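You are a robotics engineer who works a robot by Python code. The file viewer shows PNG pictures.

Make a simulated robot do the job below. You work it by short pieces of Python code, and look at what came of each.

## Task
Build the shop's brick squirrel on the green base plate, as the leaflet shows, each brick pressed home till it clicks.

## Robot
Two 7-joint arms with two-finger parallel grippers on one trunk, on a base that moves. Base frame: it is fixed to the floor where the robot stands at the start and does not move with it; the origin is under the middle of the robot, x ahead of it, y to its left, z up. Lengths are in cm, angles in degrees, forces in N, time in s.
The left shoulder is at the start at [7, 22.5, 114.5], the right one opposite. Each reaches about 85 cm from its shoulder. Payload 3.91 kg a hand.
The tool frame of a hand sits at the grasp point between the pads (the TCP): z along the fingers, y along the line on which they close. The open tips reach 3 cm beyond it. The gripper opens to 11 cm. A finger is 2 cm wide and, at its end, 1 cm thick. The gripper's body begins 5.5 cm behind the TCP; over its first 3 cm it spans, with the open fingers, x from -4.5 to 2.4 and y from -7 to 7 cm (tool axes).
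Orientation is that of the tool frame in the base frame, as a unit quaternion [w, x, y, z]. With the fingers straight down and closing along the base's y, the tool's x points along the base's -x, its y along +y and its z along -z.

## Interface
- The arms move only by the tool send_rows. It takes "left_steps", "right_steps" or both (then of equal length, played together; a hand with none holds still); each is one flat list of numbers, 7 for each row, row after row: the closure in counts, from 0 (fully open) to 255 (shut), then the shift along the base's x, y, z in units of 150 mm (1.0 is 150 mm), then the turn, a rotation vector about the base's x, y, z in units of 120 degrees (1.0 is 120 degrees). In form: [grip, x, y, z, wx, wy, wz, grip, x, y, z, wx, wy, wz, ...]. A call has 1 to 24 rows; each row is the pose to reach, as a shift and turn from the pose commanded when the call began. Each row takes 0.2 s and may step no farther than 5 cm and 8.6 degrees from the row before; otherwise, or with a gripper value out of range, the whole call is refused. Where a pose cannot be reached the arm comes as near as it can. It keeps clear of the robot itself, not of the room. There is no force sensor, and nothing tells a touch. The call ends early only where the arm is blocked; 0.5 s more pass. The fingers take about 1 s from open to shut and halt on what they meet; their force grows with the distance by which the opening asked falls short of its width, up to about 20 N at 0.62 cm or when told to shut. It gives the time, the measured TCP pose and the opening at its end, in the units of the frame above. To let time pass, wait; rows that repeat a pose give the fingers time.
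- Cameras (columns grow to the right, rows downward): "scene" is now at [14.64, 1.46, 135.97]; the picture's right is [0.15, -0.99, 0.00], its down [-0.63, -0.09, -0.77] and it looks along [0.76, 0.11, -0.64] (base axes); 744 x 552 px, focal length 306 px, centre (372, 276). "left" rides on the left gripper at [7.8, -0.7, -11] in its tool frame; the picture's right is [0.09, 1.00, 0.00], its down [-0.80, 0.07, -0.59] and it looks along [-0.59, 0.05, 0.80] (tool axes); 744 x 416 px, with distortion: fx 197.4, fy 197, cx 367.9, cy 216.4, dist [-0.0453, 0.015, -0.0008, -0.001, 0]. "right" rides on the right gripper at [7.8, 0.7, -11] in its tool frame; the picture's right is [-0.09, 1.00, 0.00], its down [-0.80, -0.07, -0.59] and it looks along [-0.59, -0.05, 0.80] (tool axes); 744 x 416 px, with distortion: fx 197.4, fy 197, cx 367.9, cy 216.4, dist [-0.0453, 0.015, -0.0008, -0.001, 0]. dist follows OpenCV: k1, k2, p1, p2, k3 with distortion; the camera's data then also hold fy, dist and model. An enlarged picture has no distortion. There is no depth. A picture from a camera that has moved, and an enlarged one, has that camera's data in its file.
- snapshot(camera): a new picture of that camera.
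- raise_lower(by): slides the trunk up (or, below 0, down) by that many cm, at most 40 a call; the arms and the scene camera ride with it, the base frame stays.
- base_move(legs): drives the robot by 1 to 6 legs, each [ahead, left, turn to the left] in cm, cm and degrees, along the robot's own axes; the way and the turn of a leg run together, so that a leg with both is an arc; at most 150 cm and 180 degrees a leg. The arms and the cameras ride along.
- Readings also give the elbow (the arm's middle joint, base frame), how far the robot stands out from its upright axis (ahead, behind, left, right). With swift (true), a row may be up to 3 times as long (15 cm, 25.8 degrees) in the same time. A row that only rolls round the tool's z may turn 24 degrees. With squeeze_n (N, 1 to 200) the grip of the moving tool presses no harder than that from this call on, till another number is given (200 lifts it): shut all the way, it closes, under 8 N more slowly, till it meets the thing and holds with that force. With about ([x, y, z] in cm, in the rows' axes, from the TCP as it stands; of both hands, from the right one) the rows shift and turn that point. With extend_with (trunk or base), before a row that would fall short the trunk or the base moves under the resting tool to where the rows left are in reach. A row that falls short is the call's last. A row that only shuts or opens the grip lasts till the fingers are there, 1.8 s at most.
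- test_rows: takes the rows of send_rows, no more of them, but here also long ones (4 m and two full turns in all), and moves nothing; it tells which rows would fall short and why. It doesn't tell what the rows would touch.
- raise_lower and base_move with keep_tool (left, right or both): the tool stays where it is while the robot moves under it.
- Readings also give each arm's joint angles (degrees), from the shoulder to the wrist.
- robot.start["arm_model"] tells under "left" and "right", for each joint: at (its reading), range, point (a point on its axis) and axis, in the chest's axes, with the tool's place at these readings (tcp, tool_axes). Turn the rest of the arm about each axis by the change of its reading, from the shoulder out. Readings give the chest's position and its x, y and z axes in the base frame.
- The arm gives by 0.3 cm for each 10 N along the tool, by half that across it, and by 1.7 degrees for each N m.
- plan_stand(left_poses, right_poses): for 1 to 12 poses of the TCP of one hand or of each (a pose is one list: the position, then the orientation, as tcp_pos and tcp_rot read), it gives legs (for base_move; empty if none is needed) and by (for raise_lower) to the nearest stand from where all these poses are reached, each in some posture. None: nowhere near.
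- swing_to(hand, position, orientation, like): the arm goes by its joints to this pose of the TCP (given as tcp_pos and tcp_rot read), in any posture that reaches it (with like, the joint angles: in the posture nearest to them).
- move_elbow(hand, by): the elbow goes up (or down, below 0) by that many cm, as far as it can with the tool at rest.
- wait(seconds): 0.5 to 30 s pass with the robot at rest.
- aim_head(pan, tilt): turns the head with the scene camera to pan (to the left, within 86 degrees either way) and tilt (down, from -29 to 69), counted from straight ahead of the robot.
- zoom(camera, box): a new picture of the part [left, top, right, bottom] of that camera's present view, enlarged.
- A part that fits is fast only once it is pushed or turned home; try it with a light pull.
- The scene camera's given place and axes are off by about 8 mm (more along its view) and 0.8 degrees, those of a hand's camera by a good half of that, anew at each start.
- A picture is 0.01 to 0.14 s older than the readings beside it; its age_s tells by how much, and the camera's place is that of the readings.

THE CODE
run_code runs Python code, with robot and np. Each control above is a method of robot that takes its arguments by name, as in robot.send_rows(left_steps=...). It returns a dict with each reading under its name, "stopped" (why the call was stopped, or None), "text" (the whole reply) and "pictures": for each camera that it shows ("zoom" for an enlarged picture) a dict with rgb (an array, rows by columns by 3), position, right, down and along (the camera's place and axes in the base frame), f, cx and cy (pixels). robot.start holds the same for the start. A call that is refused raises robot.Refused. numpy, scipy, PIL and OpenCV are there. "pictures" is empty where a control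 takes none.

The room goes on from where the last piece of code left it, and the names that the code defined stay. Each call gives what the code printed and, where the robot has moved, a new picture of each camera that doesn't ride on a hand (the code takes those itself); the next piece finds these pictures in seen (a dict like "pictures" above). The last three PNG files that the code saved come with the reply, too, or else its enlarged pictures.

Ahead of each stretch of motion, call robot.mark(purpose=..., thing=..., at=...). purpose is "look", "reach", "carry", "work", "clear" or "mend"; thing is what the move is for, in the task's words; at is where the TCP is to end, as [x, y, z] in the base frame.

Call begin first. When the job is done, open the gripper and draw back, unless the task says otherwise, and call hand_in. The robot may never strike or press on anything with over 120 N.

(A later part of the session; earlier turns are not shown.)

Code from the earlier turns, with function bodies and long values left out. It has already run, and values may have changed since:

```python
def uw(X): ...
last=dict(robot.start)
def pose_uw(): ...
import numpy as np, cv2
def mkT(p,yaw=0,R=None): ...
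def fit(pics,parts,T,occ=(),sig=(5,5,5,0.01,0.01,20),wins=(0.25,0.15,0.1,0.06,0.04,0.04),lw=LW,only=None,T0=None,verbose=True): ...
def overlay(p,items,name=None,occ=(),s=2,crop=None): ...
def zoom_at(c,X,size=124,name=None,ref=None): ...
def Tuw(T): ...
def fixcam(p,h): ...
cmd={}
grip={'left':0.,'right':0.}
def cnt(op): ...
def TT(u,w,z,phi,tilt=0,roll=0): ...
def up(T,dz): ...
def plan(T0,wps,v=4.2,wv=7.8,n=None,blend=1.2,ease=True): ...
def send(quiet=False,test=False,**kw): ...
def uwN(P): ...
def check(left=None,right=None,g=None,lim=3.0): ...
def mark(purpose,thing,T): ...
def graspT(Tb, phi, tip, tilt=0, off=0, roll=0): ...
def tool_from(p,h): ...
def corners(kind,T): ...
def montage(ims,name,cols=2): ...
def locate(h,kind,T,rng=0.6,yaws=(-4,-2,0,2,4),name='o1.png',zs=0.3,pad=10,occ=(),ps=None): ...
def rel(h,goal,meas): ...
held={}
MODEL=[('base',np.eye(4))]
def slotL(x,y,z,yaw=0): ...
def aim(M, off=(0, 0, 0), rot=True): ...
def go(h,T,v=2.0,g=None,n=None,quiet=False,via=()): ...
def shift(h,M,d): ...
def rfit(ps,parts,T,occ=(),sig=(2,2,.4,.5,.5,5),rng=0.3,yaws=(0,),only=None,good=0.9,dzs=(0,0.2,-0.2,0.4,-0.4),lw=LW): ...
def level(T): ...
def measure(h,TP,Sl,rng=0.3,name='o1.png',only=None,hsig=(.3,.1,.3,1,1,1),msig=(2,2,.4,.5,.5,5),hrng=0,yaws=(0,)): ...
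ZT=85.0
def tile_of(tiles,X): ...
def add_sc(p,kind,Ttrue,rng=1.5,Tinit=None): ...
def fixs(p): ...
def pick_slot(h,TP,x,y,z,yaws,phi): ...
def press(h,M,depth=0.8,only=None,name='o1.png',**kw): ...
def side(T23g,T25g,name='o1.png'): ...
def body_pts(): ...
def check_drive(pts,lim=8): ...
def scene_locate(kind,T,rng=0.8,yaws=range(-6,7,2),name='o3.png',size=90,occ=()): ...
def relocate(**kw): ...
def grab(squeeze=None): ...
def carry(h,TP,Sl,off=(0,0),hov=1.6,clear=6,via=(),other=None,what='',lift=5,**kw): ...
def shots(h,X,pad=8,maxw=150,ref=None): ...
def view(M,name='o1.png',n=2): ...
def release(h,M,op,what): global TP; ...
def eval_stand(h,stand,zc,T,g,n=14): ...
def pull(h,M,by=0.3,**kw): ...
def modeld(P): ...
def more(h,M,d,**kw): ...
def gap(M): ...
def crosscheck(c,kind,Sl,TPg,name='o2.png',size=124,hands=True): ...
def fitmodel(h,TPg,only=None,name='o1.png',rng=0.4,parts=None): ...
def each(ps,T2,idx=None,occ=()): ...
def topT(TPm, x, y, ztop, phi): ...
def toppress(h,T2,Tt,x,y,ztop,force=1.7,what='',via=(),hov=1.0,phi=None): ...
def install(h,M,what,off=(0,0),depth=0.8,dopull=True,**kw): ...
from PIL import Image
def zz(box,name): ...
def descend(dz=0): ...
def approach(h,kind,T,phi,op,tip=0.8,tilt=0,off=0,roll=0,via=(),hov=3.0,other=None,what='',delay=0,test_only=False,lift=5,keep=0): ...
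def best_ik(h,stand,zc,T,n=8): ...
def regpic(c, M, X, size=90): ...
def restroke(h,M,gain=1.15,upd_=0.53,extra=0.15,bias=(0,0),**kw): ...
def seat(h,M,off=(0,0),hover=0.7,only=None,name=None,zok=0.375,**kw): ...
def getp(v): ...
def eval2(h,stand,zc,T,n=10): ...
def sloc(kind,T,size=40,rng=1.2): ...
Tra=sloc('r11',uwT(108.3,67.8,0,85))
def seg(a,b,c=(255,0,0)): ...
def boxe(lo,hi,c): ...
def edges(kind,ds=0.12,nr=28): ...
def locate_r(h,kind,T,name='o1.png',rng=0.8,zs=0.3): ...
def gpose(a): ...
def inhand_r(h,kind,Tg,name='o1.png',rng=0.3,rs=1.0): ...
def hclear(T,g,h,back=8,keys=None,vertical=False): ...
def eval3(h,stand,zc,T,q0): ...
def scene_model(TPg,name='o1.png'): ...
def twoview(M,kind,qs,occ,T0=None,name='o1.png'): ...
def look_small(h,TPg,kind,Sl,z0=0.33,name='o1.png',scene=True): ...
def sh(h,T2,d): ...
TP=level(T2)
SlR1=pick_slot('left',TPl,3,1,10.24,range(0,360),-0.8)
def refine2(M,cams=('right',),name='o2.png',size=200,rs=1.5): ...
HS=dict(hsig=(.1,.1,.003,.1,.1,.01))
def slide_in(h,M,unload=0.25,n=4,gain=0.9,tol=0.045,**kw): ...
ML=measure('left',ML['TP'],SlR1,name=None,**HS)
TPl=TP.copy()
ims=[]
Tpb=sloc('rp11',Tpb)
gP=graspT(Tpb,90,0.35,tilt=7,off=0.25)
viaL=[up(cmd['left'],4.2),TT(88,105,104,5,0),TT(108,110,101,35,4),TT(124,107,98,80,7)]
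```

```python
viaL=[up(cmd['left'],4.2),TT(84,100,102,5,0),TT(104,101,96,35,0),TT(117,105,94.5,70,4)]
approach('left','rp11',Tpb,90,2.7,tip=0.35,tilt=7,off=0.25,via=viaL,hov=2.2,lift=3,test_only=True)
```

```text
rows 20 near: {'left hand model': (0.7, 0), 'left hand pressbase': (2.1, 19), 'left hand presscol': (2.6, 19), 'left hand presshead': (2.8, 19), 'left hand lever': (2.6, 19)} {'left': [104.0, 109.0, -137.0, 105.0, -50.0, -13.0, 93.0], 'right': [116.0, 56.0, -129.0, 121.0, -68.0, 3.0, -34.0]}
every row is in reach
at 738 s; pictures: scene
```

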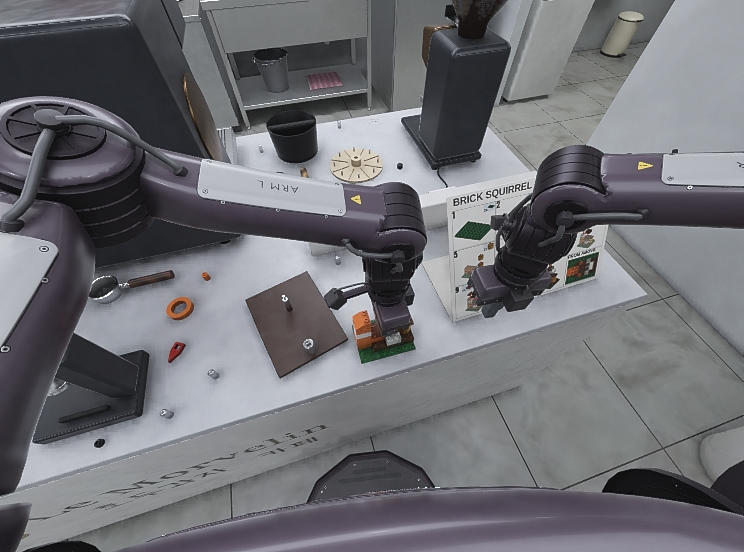

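```python
approach('left','rp11',Tpb,90,2.7,tip=0.35,tilt=7,off=0.25,via=viaL,hov=2.2,lift=3,what='second black round plate, an eye (step 10)')
AL=approach.last;print(last['left_joint angles']);check(left=[cmd['left'],gP],lim=6)
AL['T']=locate_r('left','rp11',Tpb,rng=0.7,zs=0.5);psL=locate.ps
p=robot.snapshot(camera='left')['pictures']['left'];Image.fromarray(p['rgb']).resize((1488,832),Image.BICUBIC).save('o2.png')
TPs,q=scene_model(TPl,name='o3.png')
```

```text
rows 20 near: {'left hand model': (0.7, 0), 'left hand pressbase': (2.1, 19), 'left hand presscol': (2.6, 19), 'left hand presshead': (2.8, 19), 'left hand lever': (2.6, 19)} {'left': [104.0, 109.0, -137.0, 105.0, -50.0, -13.0, 93.0], 'right': [116.0, 56.0, -129.0, 121.0, -68.0, 3.0, -34.0]}
every row is in reach
left t 742.8 tcp [127.58 102.93  90.52] read-cmd [ 0.29 -0.32  0.01] ang 0.37 open 2.64
[93.7, 109.2, -126.5, 108.3, -51.7, -12.0, 95.3]
rows 2 near: {'left hand pressbase': (2.1, 1), 'left hand presscol': (2.6, 1), 'left hand presshead': (2.8, 1), 'left hand lever': (2.6, 1)} {'left': [93.0, 106.0, -131.0, 105.0, -46.0, -11.0, 96.0], 'right': [116.0, 56.0, -129.0, 121.0, -68.0, 3.0, -35.0]}
fit n=124 med=0.53px inl=0.85 sd [0.04 0.04 0.08 0.1  0.1  0.01] moved [-0.   -0.02 -0.04 -0.    0.   -0.  ]
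rp11 at [127.24 102.32  84.96   0.  ]
scene model [ 68.36  96.98  85.17 178.95] 0.9313334858641404
at 743 s; pictures: scene, o1.png, o2.png, o3.png
```

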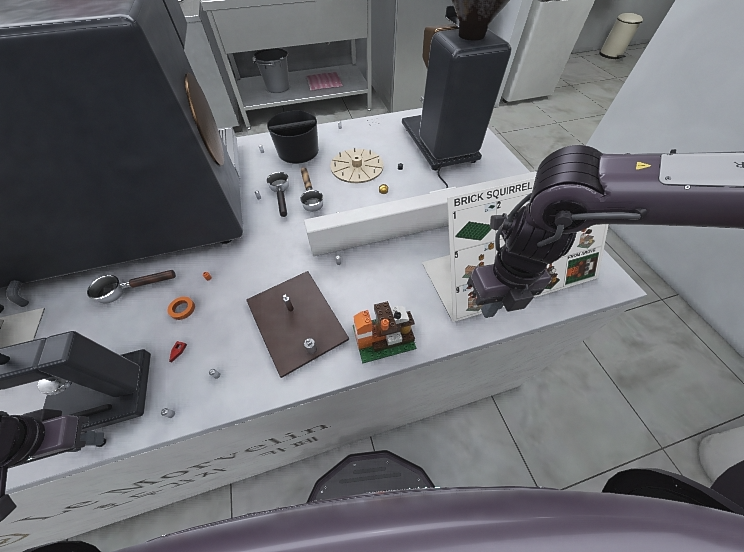

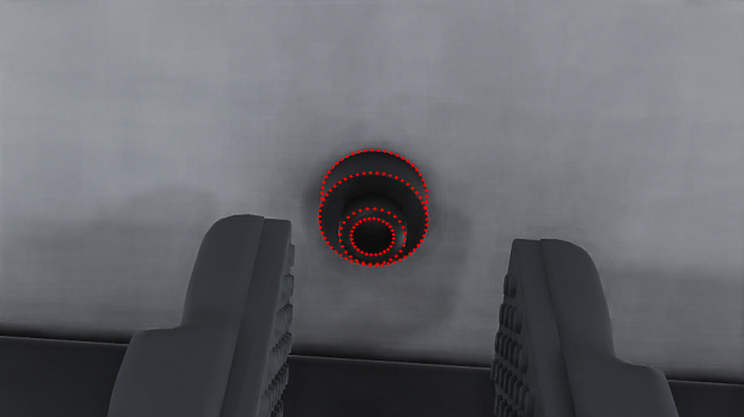

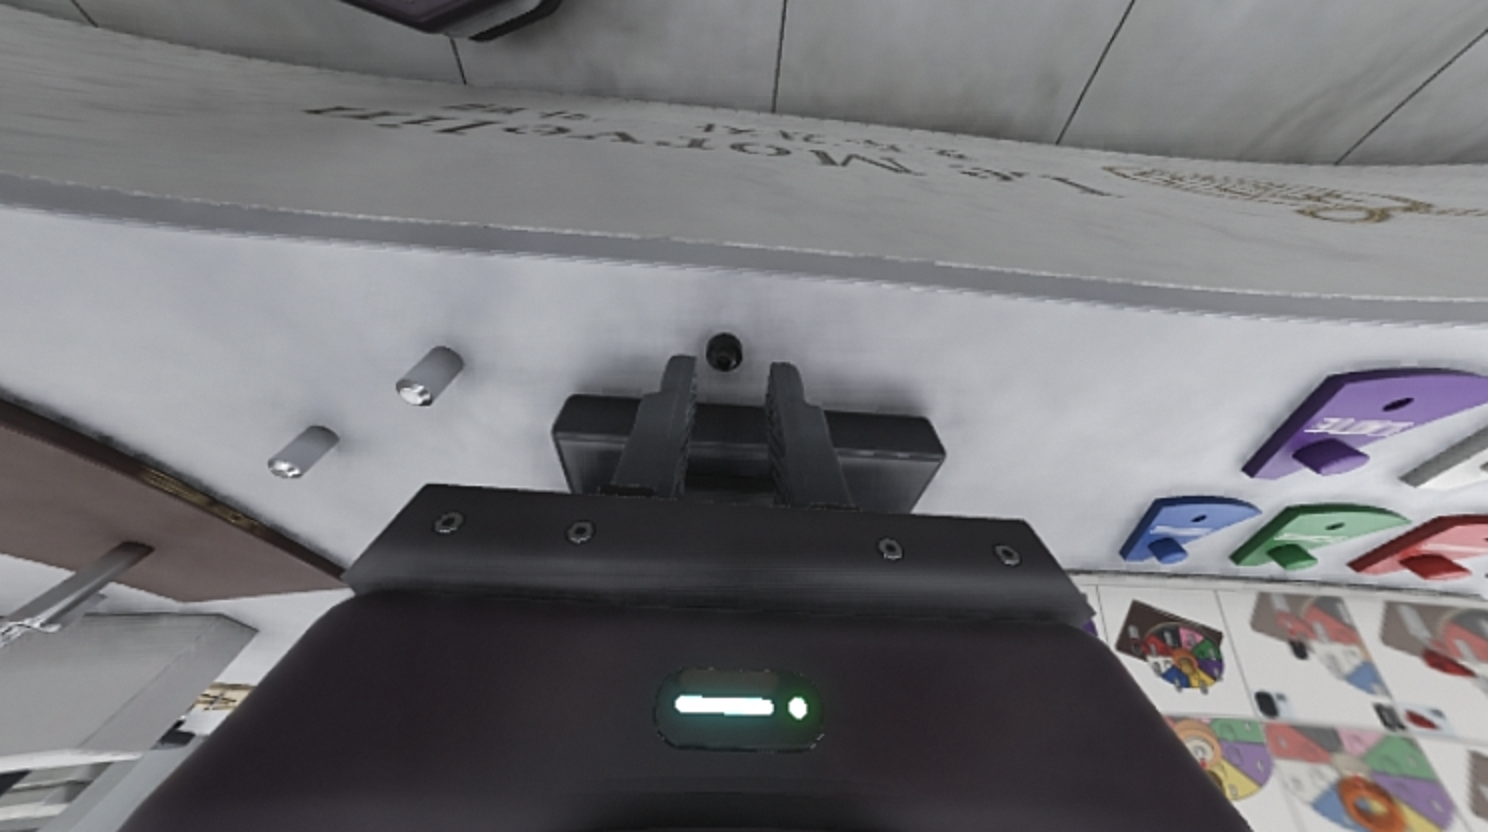

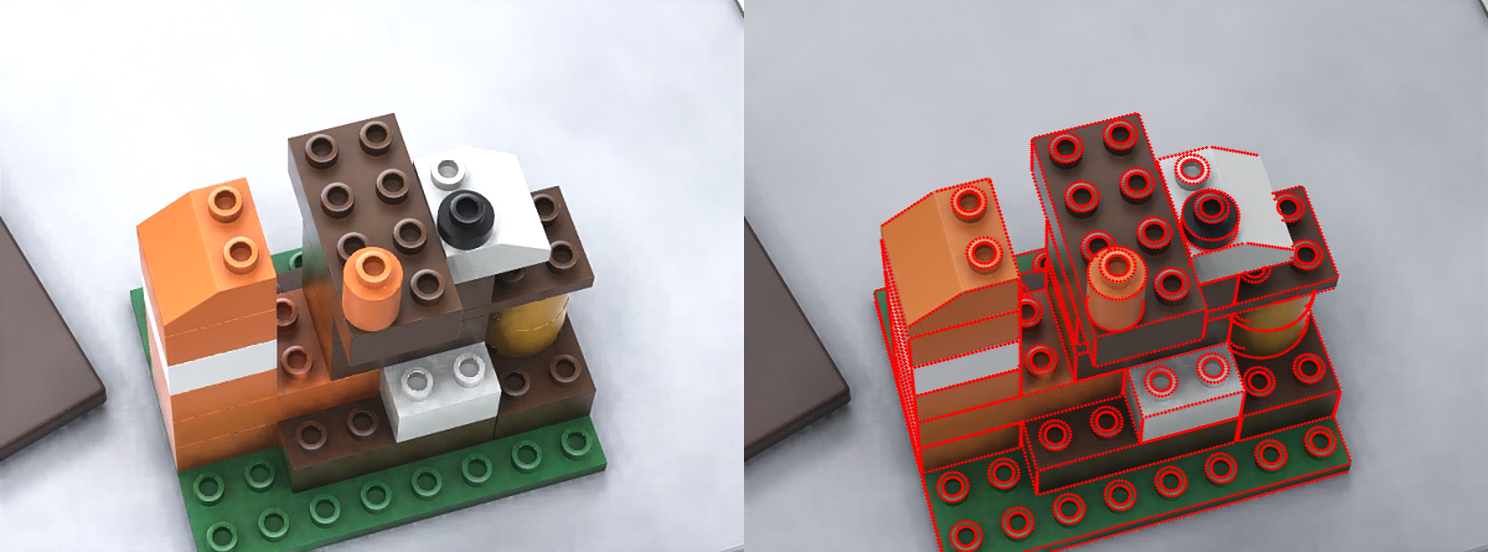

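```python
AL['tip']=0.38;AL['off']=0.15
gl=rel('left',gpose(AL),tool_from(psL[0],'left'))
go('left',gl,v=1.2)
z1=AL['T'][2,3]
AL['T']=locate_r('left','rp11',AL['T'],rng=0.4,zs=0.5);TtL=tool_from(locate.ps[0],'left')
print('in tool',(np.linalg.inv(TtL)@AL['T'])[:3,3],'wanted',(np.linalg.inv(gpose(AL))@AL['T'])[:3,3],'tip z',uw((TtL@mkT([0,0,3]))[:3,3]))
q=zoom_at('scene',AL['T'][:3,3],size=50,name='o2.png')
```

```text
left t 744.1 tcp [126.93 102.83  88.05] read-cmd [-0.02 -0.3  -0.22] ang 0.40 open 2.64
fit n=119 med=0.82px inl=0.65 sd [0.04 0.04 0.07 0.1  0.1  0.01] moved [ 0.1   0.11  0.16 -0.    0.   -0.  ]
rp11 at [127.3  102.29  85.12   0.  ]
in tool [-0.08  0.21  3.31] wanted [-0.1  0.   3.4] tip z [127.09 102.41  85.41]
at 744 s; pictures: scene, o1.png, o2.png
```

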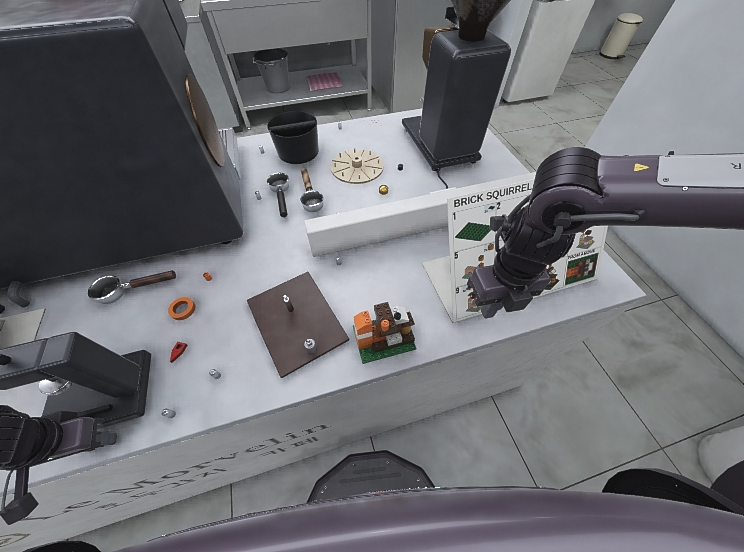

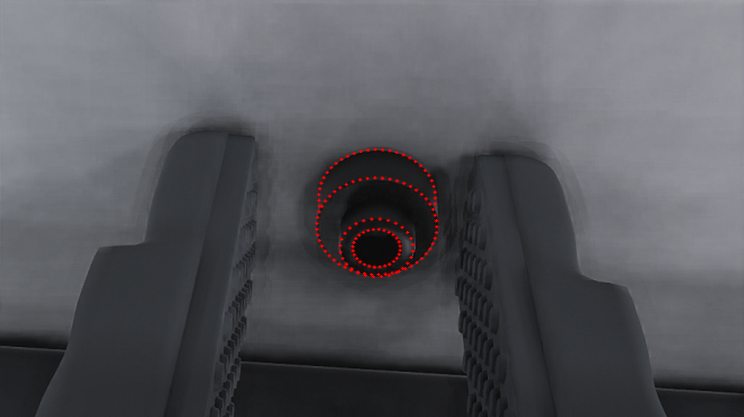

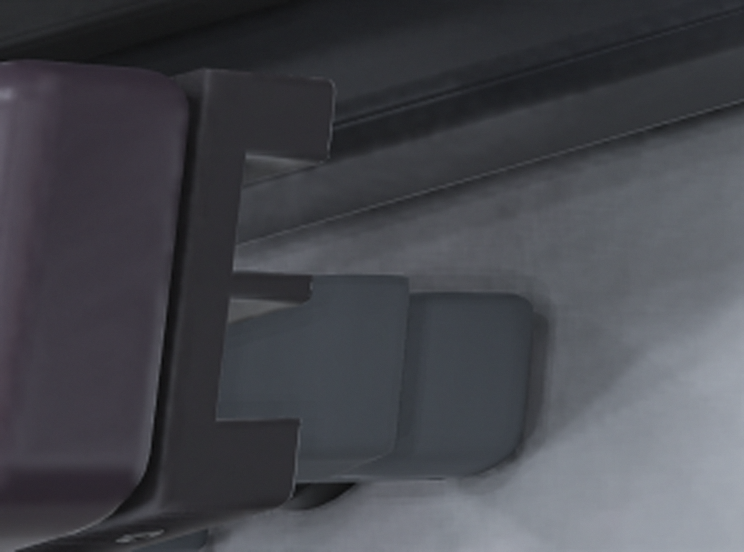

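```python
r=robot.snapshot(camera='left');print({k:v for k,v in r.items() if k in('left_tcp_pos','left_joint angles','chest position','t')},last['left_tcp_pos'],last['left_joint angles'],last['chest position'])
print(Tuw(tool_from(r['pictures']['left'],'left')))
for k in range(4):
    ps=shots('left',corners('rp11',AL['T']),pad=16,maxw=190);Tt=tool_from(ps[0],'left')
    T,i=fit(ps,'rp11',AL['T'],sig=(5,5,2,.1,.1,.01),wins=(.1,.06,.04,.04),verbose=False);print((np.linalg.inv(Tt)@T)[:3,3],round(i['inl'],2),Tuw(T))
q=fixcam(zoom_at('left',AL['T'][:3,3]+[0,0,0.5],size=80),'left')
montage([cv2.convertScaleAbs(q['rgb'],alpha=2.5),cv2.convertScaleAbs(np.array(overlay(q,[('rp11',T)],s=1)),alpha=2.5)],'o1.png')
```

```text
{} [195.25, 13.15, 88.05] [85.5, 103.8, -126.7, 106.4, -42.6, -10.8, 97.8] [191.3, 70.01, 133.69]
[126.9  103.29  88.82  89.94]
[-0.07  0.21  3.3 ] 0.69 [127.3  102.3   85.13   0.  ]
[-0.07  0.21  3.3 ] 0.66 [127.3  102.3   85.13   0.  ]
[-0.07  0.21  3.3 ] 0.68 [127.3  102.31  85.13   0.  ]
[-0.07  0.21  3.3 ] 0.67 [127.3  102.31  85.13   0.  ]
at 744 s; pictures: o1.png
```

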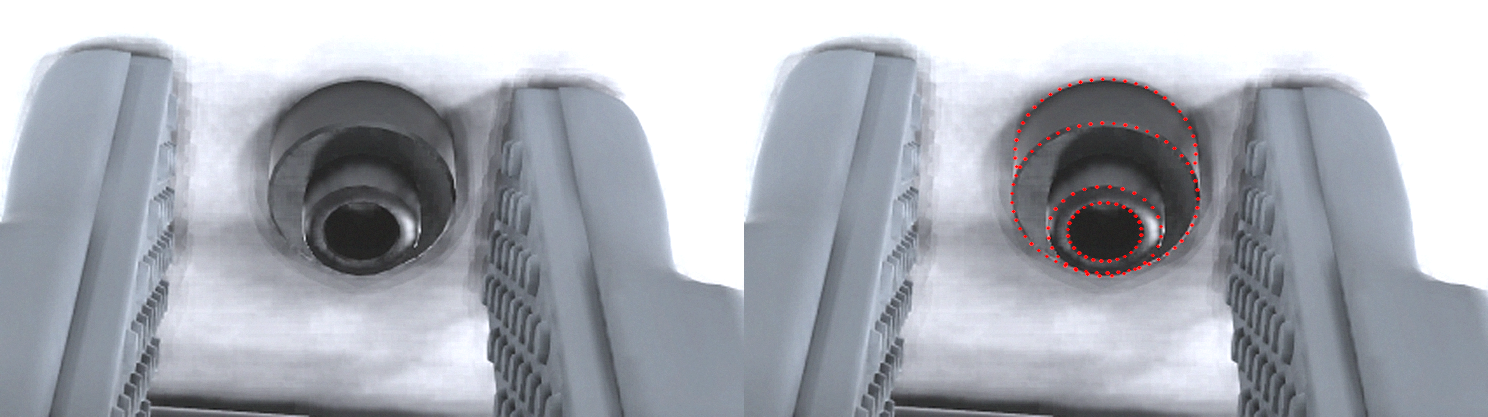

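```python
g=cmd['left']@mkT([0,0.2,0])
send(left=([g,g],[grip['left'],255]))
Tg_=np.linalg.inv(TtL)@AL['T'];Tg_[1,3]=0
inhand_r('left','rp11',Tg_,rs=0.5);
SlE2=pick_slot('left',TPl,5,3,10.24,range(0,360),-90.8)
Tg=TPl@SlE2@np.linalg.inv(held['left'][1]);print(Tuw(Tg))
p1=plan(cmd['left'],[cmd['left']@mkT([0,0,-5]),TT(117,105.5,94.5,62,7),TT(104,101,97,15,7),TT(86,99,103,-35,7)],wv=8.3)
p2=plan(p1[-1],[up(Tg,4.5),up(Tg,1.5)],wv=8.3);print(len(p1),len(p2))
check(left=p1+p2+[Tg],lim=4);print(send(test=True,left=(p1,None)))
```

```text
left t 745.0 tcp [127.07 102.84  88.14] read-cmd [-0.08 -0.29 -0.13] ang 0.58 open 1.5
fit n=98 med=0.69px inl=0.66 sd [0.04 0.04 0.07 0.45 0.45 0.01] moved [-0.01  0.   -0.01 -0.07  0.    0.  ]
in hand [-0.08 -0.01  3.33] change [-0.01 -0.01  0.02] [-0.05 -0.05  0.01]
[ 65.55  95.79  99.17 -90.78]
18 9
rows 28 near: {'left hand pressbase': (2.6, 0), 'left hand presscol': (3.1, 0), 'left hand presshead': (3.1, 0), 'left hand lever': (3.1, 0), 'left hand model': (-0.3, 27), 'arms': (6.2, 25)} {'left': [94.0, -7.0, -114.0, 71.0, -68.0, 19.0, -1.0], 'right': [115.0, 56.0, -130.0, 121.0, -68.0, 3.0, -35.0]}
every row is in reach
at 745 s; pictures: scene, o1.png
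```

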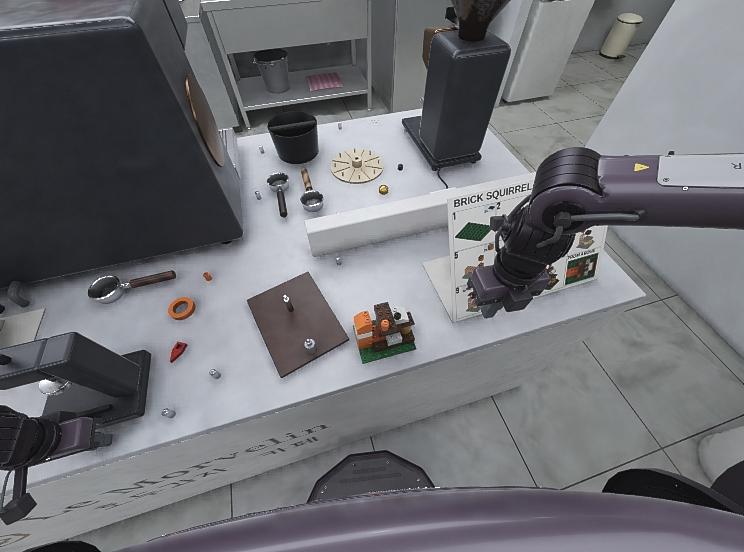

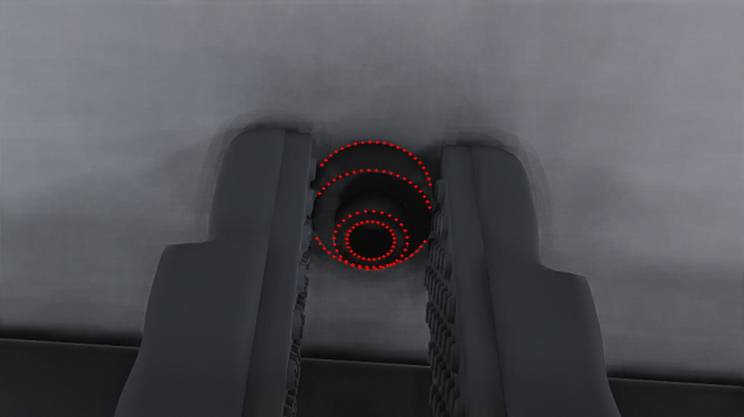

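```python
p1=plan(cmd['left'],[cmd['left']@mkT([0,0,-4]),TT(116,104.2,94.5,66,7),TT(104,101,97,18,7),TT(86,99,103.5,-35,7)],wv=8.3)
p2=plan(p1[-1],[up(Tg,4.8),up(Tg,1.5)],wv=8.3)
check(left=p1+p2,lim=4);t=send(test=True,left=(p1,None));print(t)
if t.startswith('every'):
    mark('carry','second black round plate onto the white slope (step 10)',Tg);send(left=(p1,None))
    t=send(test=True,left=(p2+[Tg],None));print(t)
    if t.startswith('every'):
        send(left=(p2,None));print(last['left_joint angles'])
        HS=dict(hsig=(.1,.1,.003,.1,.1,.01))
        ML=measure('left',TPl,SlE2,rng=0.6,yaws=(-1,0,1),name=None,**HS);view(ML)
        X=ML['Tb'][:3,3]
        a=zoom_at('scene',X,size=50);b=zoom_at('right',X,size=90)
        montage([cv2.convertScaleAbs(a['rgb'],alpha=1.5)[68:484],cv2.convertScaleAbs(b['rgb'],alpha=1.5)[:416]],'o2.png')
```

```text
rows 28 near: {'left hand pressbase': (2.6, 0), 'left hand presscol': (3.1, 2), 'left hand presshead': (3.0, 0), 'left hand lever': (3.1, 0), 'left hand model': (0.9, 27), 'arms': (6.2, 26)} {'left': [97.0, -7.0, -113.0, 72.0, -69.0, 21.0, -0.0], 'right': [115.0, 56.0, -130.0, 121.0, -68.0, 3.0, -35.0]}
every row is in reach
left t 749.1 tcp [ 85.76  98.98 103.74] read-cmd [-0.24 -0.02  0.24] ang 0.32 open 1.5
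every row is in reach
left t 752.3 tcp [ 65.69  95.48 100.77] read-cmd [ 0.14 -0.31  0.1 ] ang 0.25 open 1.5
[97.1, -5.5, -113.0, 74.1, -68.5, 20.0, 0.6]
held inl 0.75 n 126 slip [-0.01  0.01  0.  ] [ 0.  0. -0.] | model inl 0.94 n 4869 [ 68.21  97.05  85.16 179.42] tilt [ 0.04 -0.19]
   piece off its place (plate axes): [0.039, 0.287, 1.631] rot [ 0.18 -0.04  0.05]
at 752 s; pictures: scene, o1.png, o2.png
```

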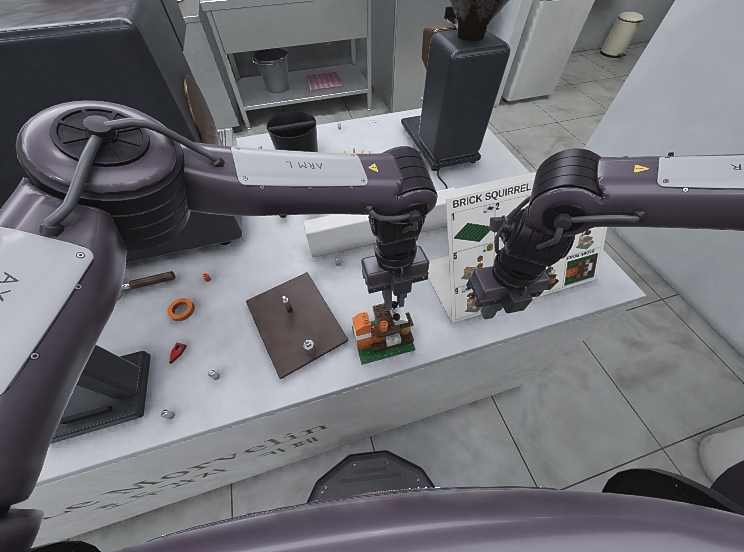

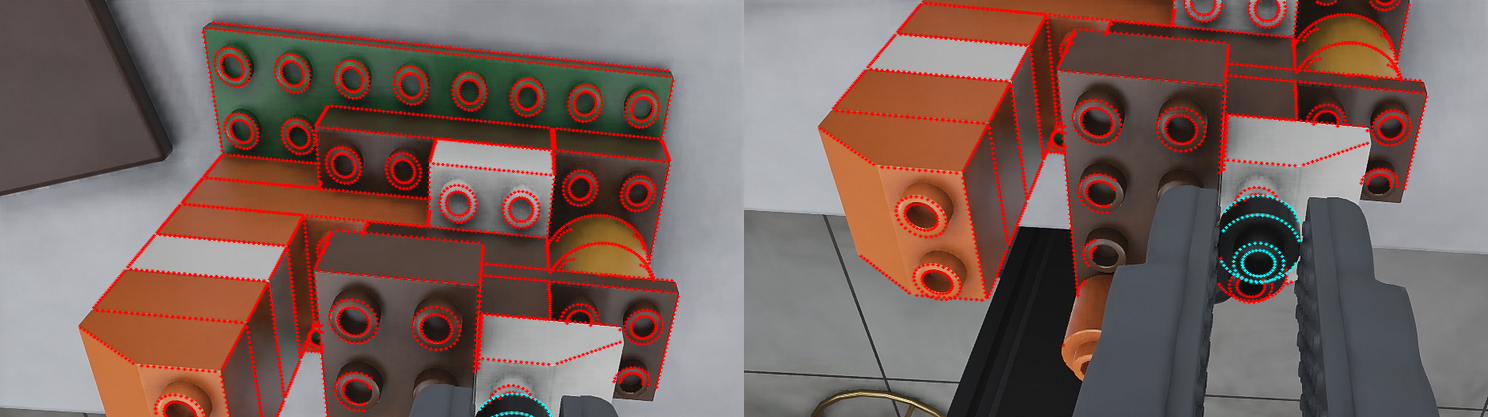

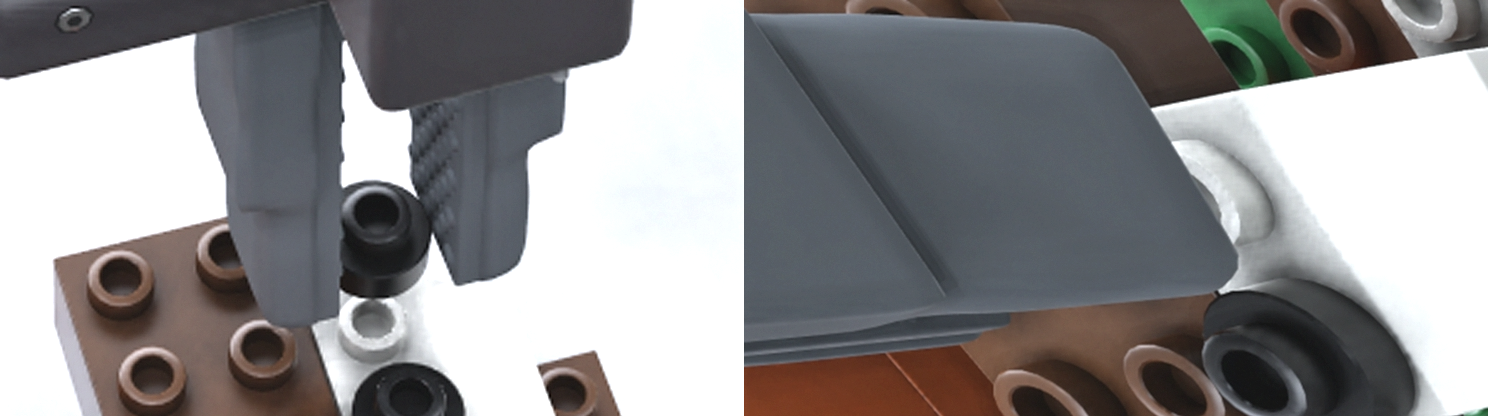

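```python
ML=refine2(ML,cams=('scene',),rs=1.0)
go('left',aim(ML,(0,0.12,0.75)),quiet=True)
ML=measure('left',ML['TP'],SlE2,name=None,**HS);ML=refine2(ML,cams=('scene',),rs=0.5)
```

```text
reg inl 0.92 n 3721
two views: off place [0.031, 0.365, 1.738] rot [0.47 0.13 0.05] inl 0.82 n 227 in hand [-0.03 -0.01  3.21]
held inl 0.74 n 107 slip [-0.  0.  0.] [ 0.  0. -0.] | model inl 0.93 n 4480 [ 68.25  97.25  85.09 179.45] tilt [-0.03 -0.21]
   piece off its place (plate axes): [0.128, 0.05, 0.595] rot [-0.31 -0.04 -0.05]
reg inl 0.93 n 3725
two views: off place [0.128, 0.061, 0.592] rot [-0.4  -0.05 -0.05] inl 0.85 n 207 in hand [-0.02 -0.01  3.21]
at 754 s; pictures: scene, o2.png
```

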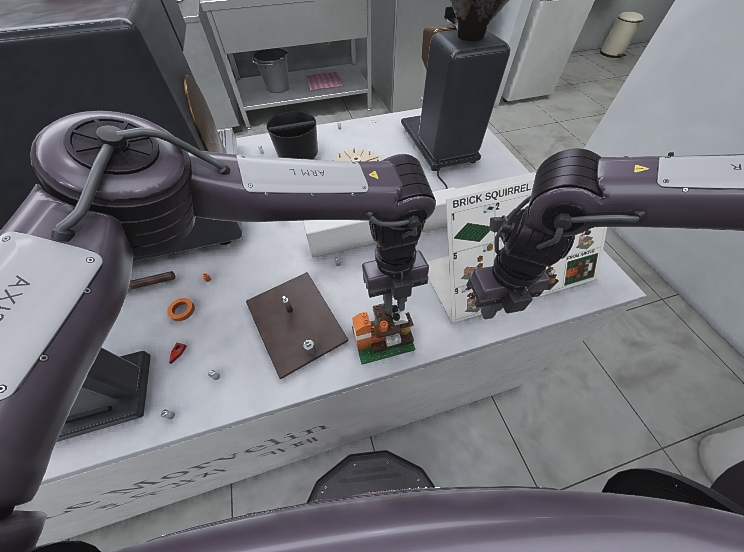

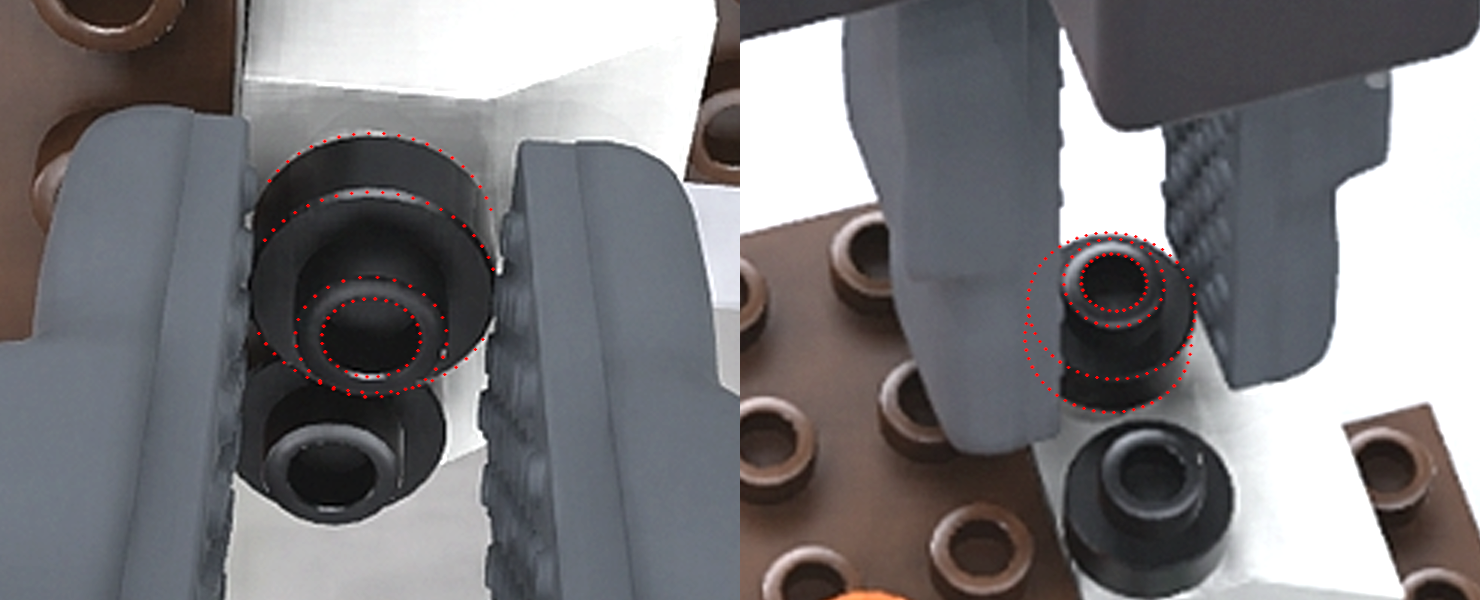

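```python
T1=shift('left',ML,(-0.125,-0.04,-0.06));T2_=shift('left',ML,(-0.125,-0.04,-0.3))
send(left=([T1,T2_],None))
ML=measure('left',ML['TP'],SlE2,name=None,**HS)
if ML['e'][2]>0.385: ML=slide_in('left',ML,unload=0.1,n=3,**HS)
ML=refine2(ML,cams=('scene',),rs=0.5)
```

```text
left t 754.5 tcp [65.91 95.69 99.49] read-cmd [ 0.19 -0.36  0.11] ang 0.45 open 1.5
held inl 0.77 n 124 slip [-0.02 -0.    0.  ] [ 0.  0. -0.] | model inl 0.93 n 4334 [ 68.22  97.06  85.16 179.75] tilt [-0.06 -0.16]
   piece off its place (plate axes): [0.0, -0.006, 0.34] rot [-0.47 -0.09 -0.28]
reg inl 0.93 n 3617
two views: off place [-0.002, -0.007, 0.334] rot [-0.42 -0.13 -0.28] inl 0.83 n 212 in hand [-0.03 -0.01  3.22]
at 755 s; pictures: scene, o2.png
```

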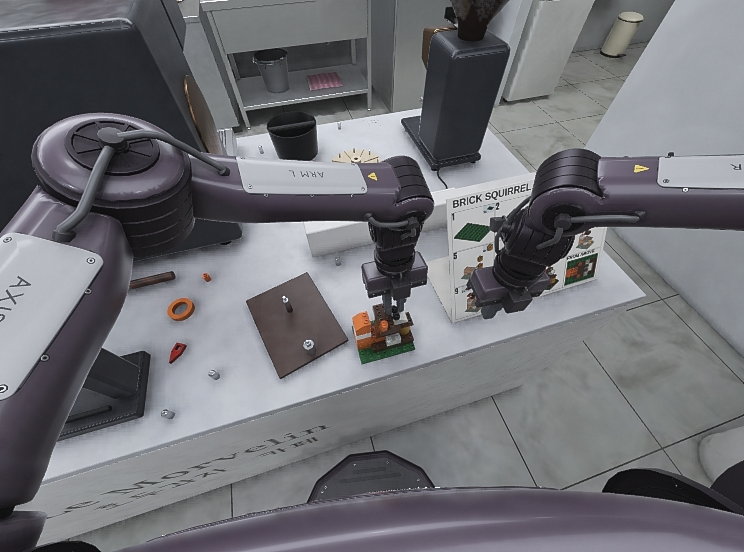

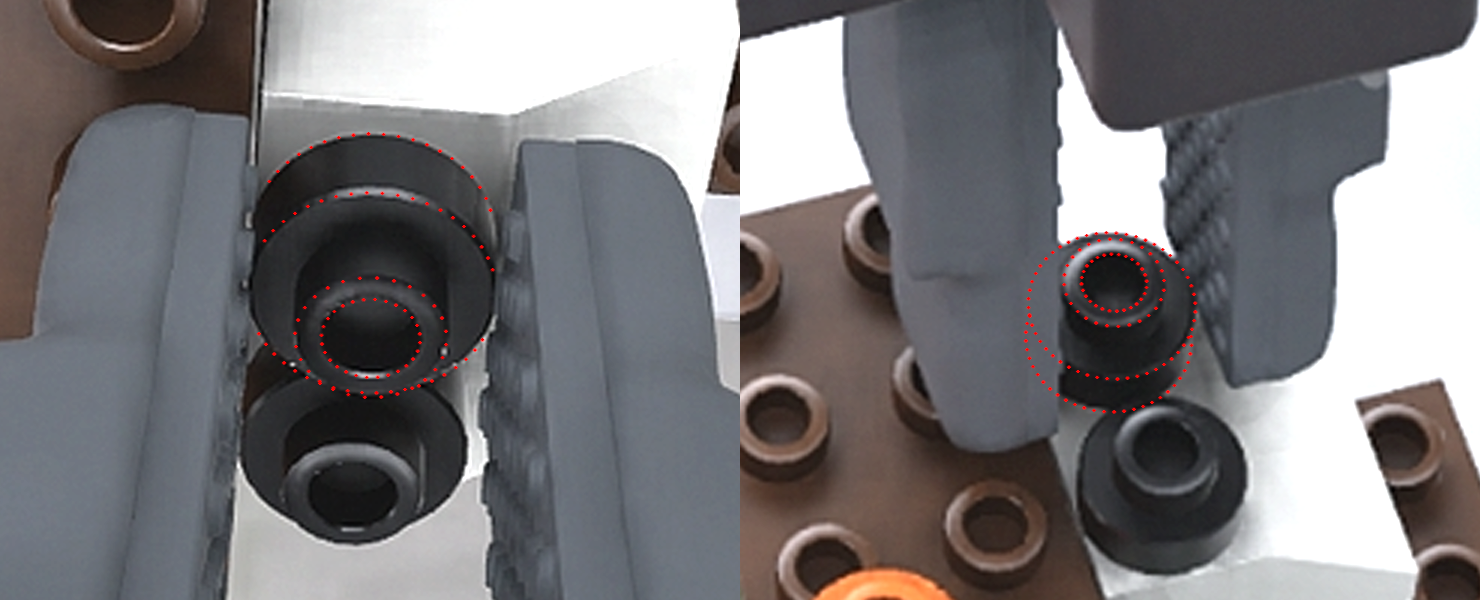

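```python
T2=ML['TP'];MODEL.append(('rp11',SlE2));TP=level(T2);TP[2,3]=ZT
tp=topT(T2,5,3,10.24+0.64,-90.5);g=rel('left',tp,ML['Tt'])
mark('work','press home: second black round plate (step 10)',tp)
T0=up(cmd['left'],0.05);Th=up(g,1.15);Tm=plan(up(T0,1.3),[Th],n=2)[0]
send(left=([T0,up(T0,0.6),up(T0,1.4),Tm,Th,Th],[cnt(2.3)]*5+[255]))
held['left']=None
T2,ps,i=fitmodel('left',T2,name='o1.png',parts=MODEL[:-1]);Tt=tool_from(ps[0],'left')
tip=(np.linalg.inv(T2@slotL(5,3,10.24))@Tt@mkT([0,0,3]))[:3,3];print(Tuw(T2),'tips over slot',tip)
q=zoom_at('right',(T2@SlE2)[:3,3],size=90,name='o2.png')
```

```text
left t 757.1 tcp [ 65.86  96.39 101.28] read-cmd [ 0.16 -0.13  0.19] ang 0.50 open 0.01
[ 68.23  97.14  85.01 179.58] tips over slot [ 0.03 -0.15  2.3 ]
at 757 s; pictures: scene, o1.png, o2.png
```

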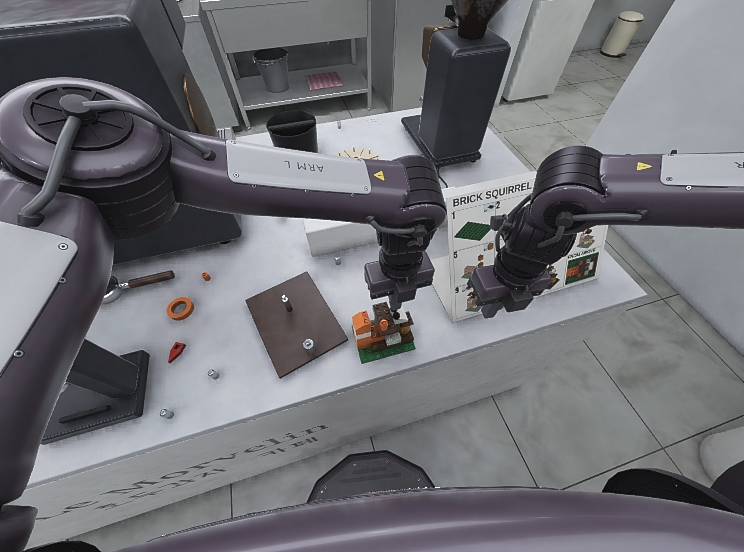

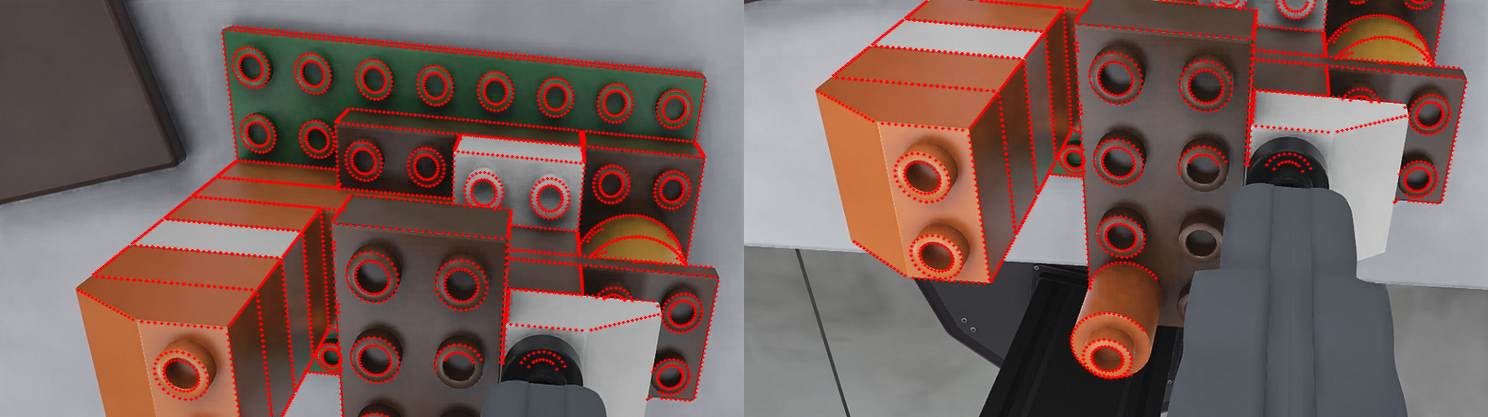

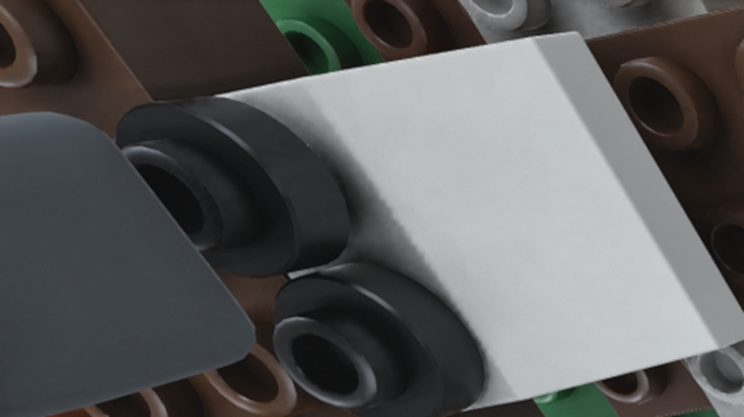

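```python
send(left=([sh('left',T2,(-0.03,0.05,z-tip[2])) for z in (1.7,1.3,1.0,0.65,0.35)],None))
T2,ps,i=fitmodel('left',T2,name='o1.png');Tt=tool_from(ps[0],'left')
print(Tuw(T2),'tips over slot',(np.linalg.inv(T2@slotL(5,3,10.24))@Tt@mkT([0,0,3]))[:3,3])
TP=level(T2);TP[2,3]=ZT;TPl=TP.copy()
for ph,tl in ((70,15),(60,15),(45,12),(80,18)):
    T=graspT(Tra,ph,0.8,tilt=tl);print(ph,tl,hclear(T,3.2,'left'),eval3('left',pose_uw(),133.7,T,[76,42,-94,56,-55,-8,109]))
```

```text
left t 758.3 tcp [65.69 96.29 99.99] read-cmd [-0.04 -0.18  0.85] ang 0.44 open 0.01
[ 68.06  97.14  85.16 179.62] tips over slot [-0.03 -0.06  1.07]
70 15 [(7.7, 'espresso'), (9.2, 'presscol')] ((6.4, 'lever'), [72, 37, -101, 42, -50, 7, 89], array([0.]))
60 15 [(7.5, 'espresso'), (9.0, 'presscol')] ((6.7, 'lever'), [74, 36, -105, 39, -49, 13, 81], array([0.]))
45 12 [(6.5, 'espresso'), (10.1, 'presscol')] ((8.4, 'espresso'), [77, 29, -122, 30, -46, 29, 73], array([0.]))
80 18 [(8.5, 'espresso'), (10.0, 'presscol')] ((5.3, 'lever'), [71, 41, -97, 49, -48, -1, 100], array([0.]))
at 758 s; pictures: scene, o1.png
```

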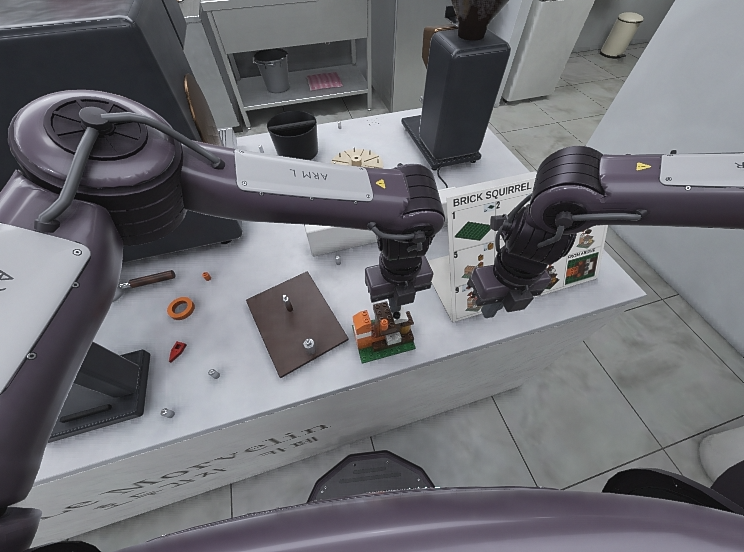

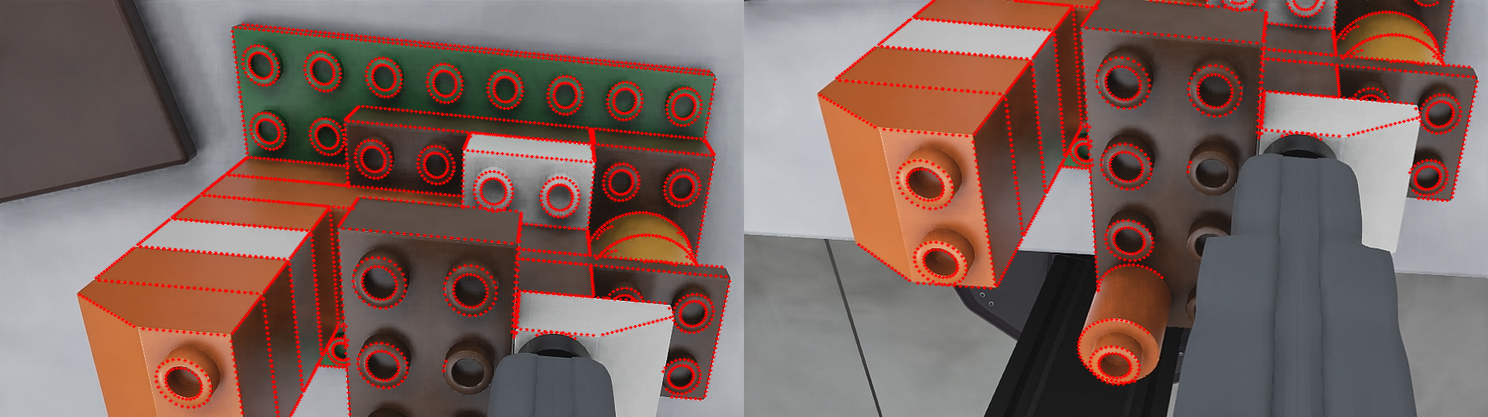

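```python
viaL=[up(cmd['left'],5.0),TT(82,90,104,-35,4),TT(100,77,100,35,12)]
gA=graspT(Tra,62,0.85,tilt=15)
p=plan(cmd['left'],viaL+[gA@mkT([0,0,-6]),gA@mkT([0,0,-3])]);print(len(p))
approach('left','r11',Tra,62,3.3,tip=0.85,tilt=15,via=viaL,hov=3,lift=3,keep=3,test_only=True)
```

```text
24
rows 25 near: {'left hand model': (1.4, 0), 'arms': (5.6, 0)} {'left': [75.0, 36.0, -107.0, 41.0, -48.0, 13.0, 85.0], 'right': [116.0, 56.0, -129.0, 121.0, -68.0, 3.0, -35.0]}
every row is in reach
at 758 s; pictures: scene
```

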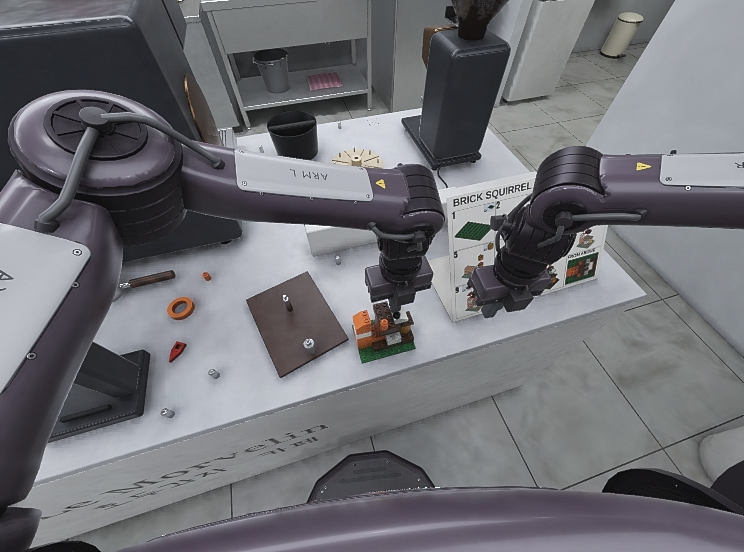

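```python
approach('left','r11',Tra,62,3.3,tip=0.85,tilt=15,via=viaL,hov=3,lift=3,keep=3,what='second orange round brick, an ear (step 10)')
AL=approach.last;print(last['left_joint angles']);check(left=[cmd['left'],gA],lim=7)
AL['T']=locate_r('left','r11',Tra,rng=0.9,zs=0.3);psL=locate.ps
q=fixcam(zoom_at('right',(TPl@slotL(3.5,2.5,8))[:3,3],size=220),'right')
T2,i=rfit([q],MODEL,TPl,rng=0.6,yaws=(-1,0,1),sig=(5,5,.3,.5,.5,5));print(Tuw(T2),i['inl'])
overlay(q,[(MODEL,T2)],s=2,name='o2.png');each([q],T2,idx=range(13,len(MODEL)))
```

```text
rows 25 near: {'left hand model': (1.4, 0), 'arms': (5.6, 0)} {'left': [75.0, 36.0, -107.0, 41.0, -48.0, 13.0, 85.0], 'right': [116.0, 56.0, -129.0, 121.0, -68.0, 3.0, -35.0]}
every row is in reach
left t 764.1 tcp [108.85  68.79  91.61] read-cmd [ 0.16 -0.27 -0.04] ang 0.22 open 3.29
[78.9, 42.2, -106.9, 50.5, -50.3, 9.7, 86.3]
rows 2 near: {'left arm lever': (4.5, 0)} {'left': [75.0, 37.0, -108.0, 42.0, -47.0, 13.0, 85.0], 'right': [115.0, 57.0, -130.0, 121.0, -68.0, 3.0, -35.0]}
fit n=128 med=0.65px inl=0.73 sd [0.05 0.01 0.06 0.1  0.1  0.01] moved [ 0.07  0.01  0.09 -0.01  0.01  0.  ]
r11 at [107.83  67.65  85.09   0.  ]
[ 68.25  97.04  84.82 179.38] 0.9329190033519129
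13 b22 [-0.01  0.03 -0.02] [ 0.01  0.04 -0.41] n 52 inl 0.92 sd [0.1  0.86 0.83]
nothing seen
15 slope [ 0.13 -0.01  0.19] [-0.16  0.2  -0.08] n 102 inl 0.95 sd [0.05 0.84 0.77]
16 slope [0.11 0.03 0.07] [-0.21 -0.22  0.14] n 215 inl 0.99 sd [0.05 0.43 0.42]
17 b24 [-0.03  0.   -0.02] [ 0.15  0.26 -0.08] n 547 inl 0.99 sd [0.02 0.17 0.2 ]
18 rp11 [-0.13 -0.01 -0.11] [-0.   0.5 -0. ] n 126 inl 0.96 sd [0.09 0.62 0.71]
19 r11 [-0.1  -0.02 -0.08] [0.02 0.52 0.  ] n 108 inl 0.94 sd [0.08 0.48 0.52]
20 rp11 [-0.11 -0.01 -0.1 ] [-0.03  0.37 -0.  ] n 120 inl 0.91 sd [0.09 0.61 0.68]
at 764 s; pictures: scene, o1.png, o2.png
```

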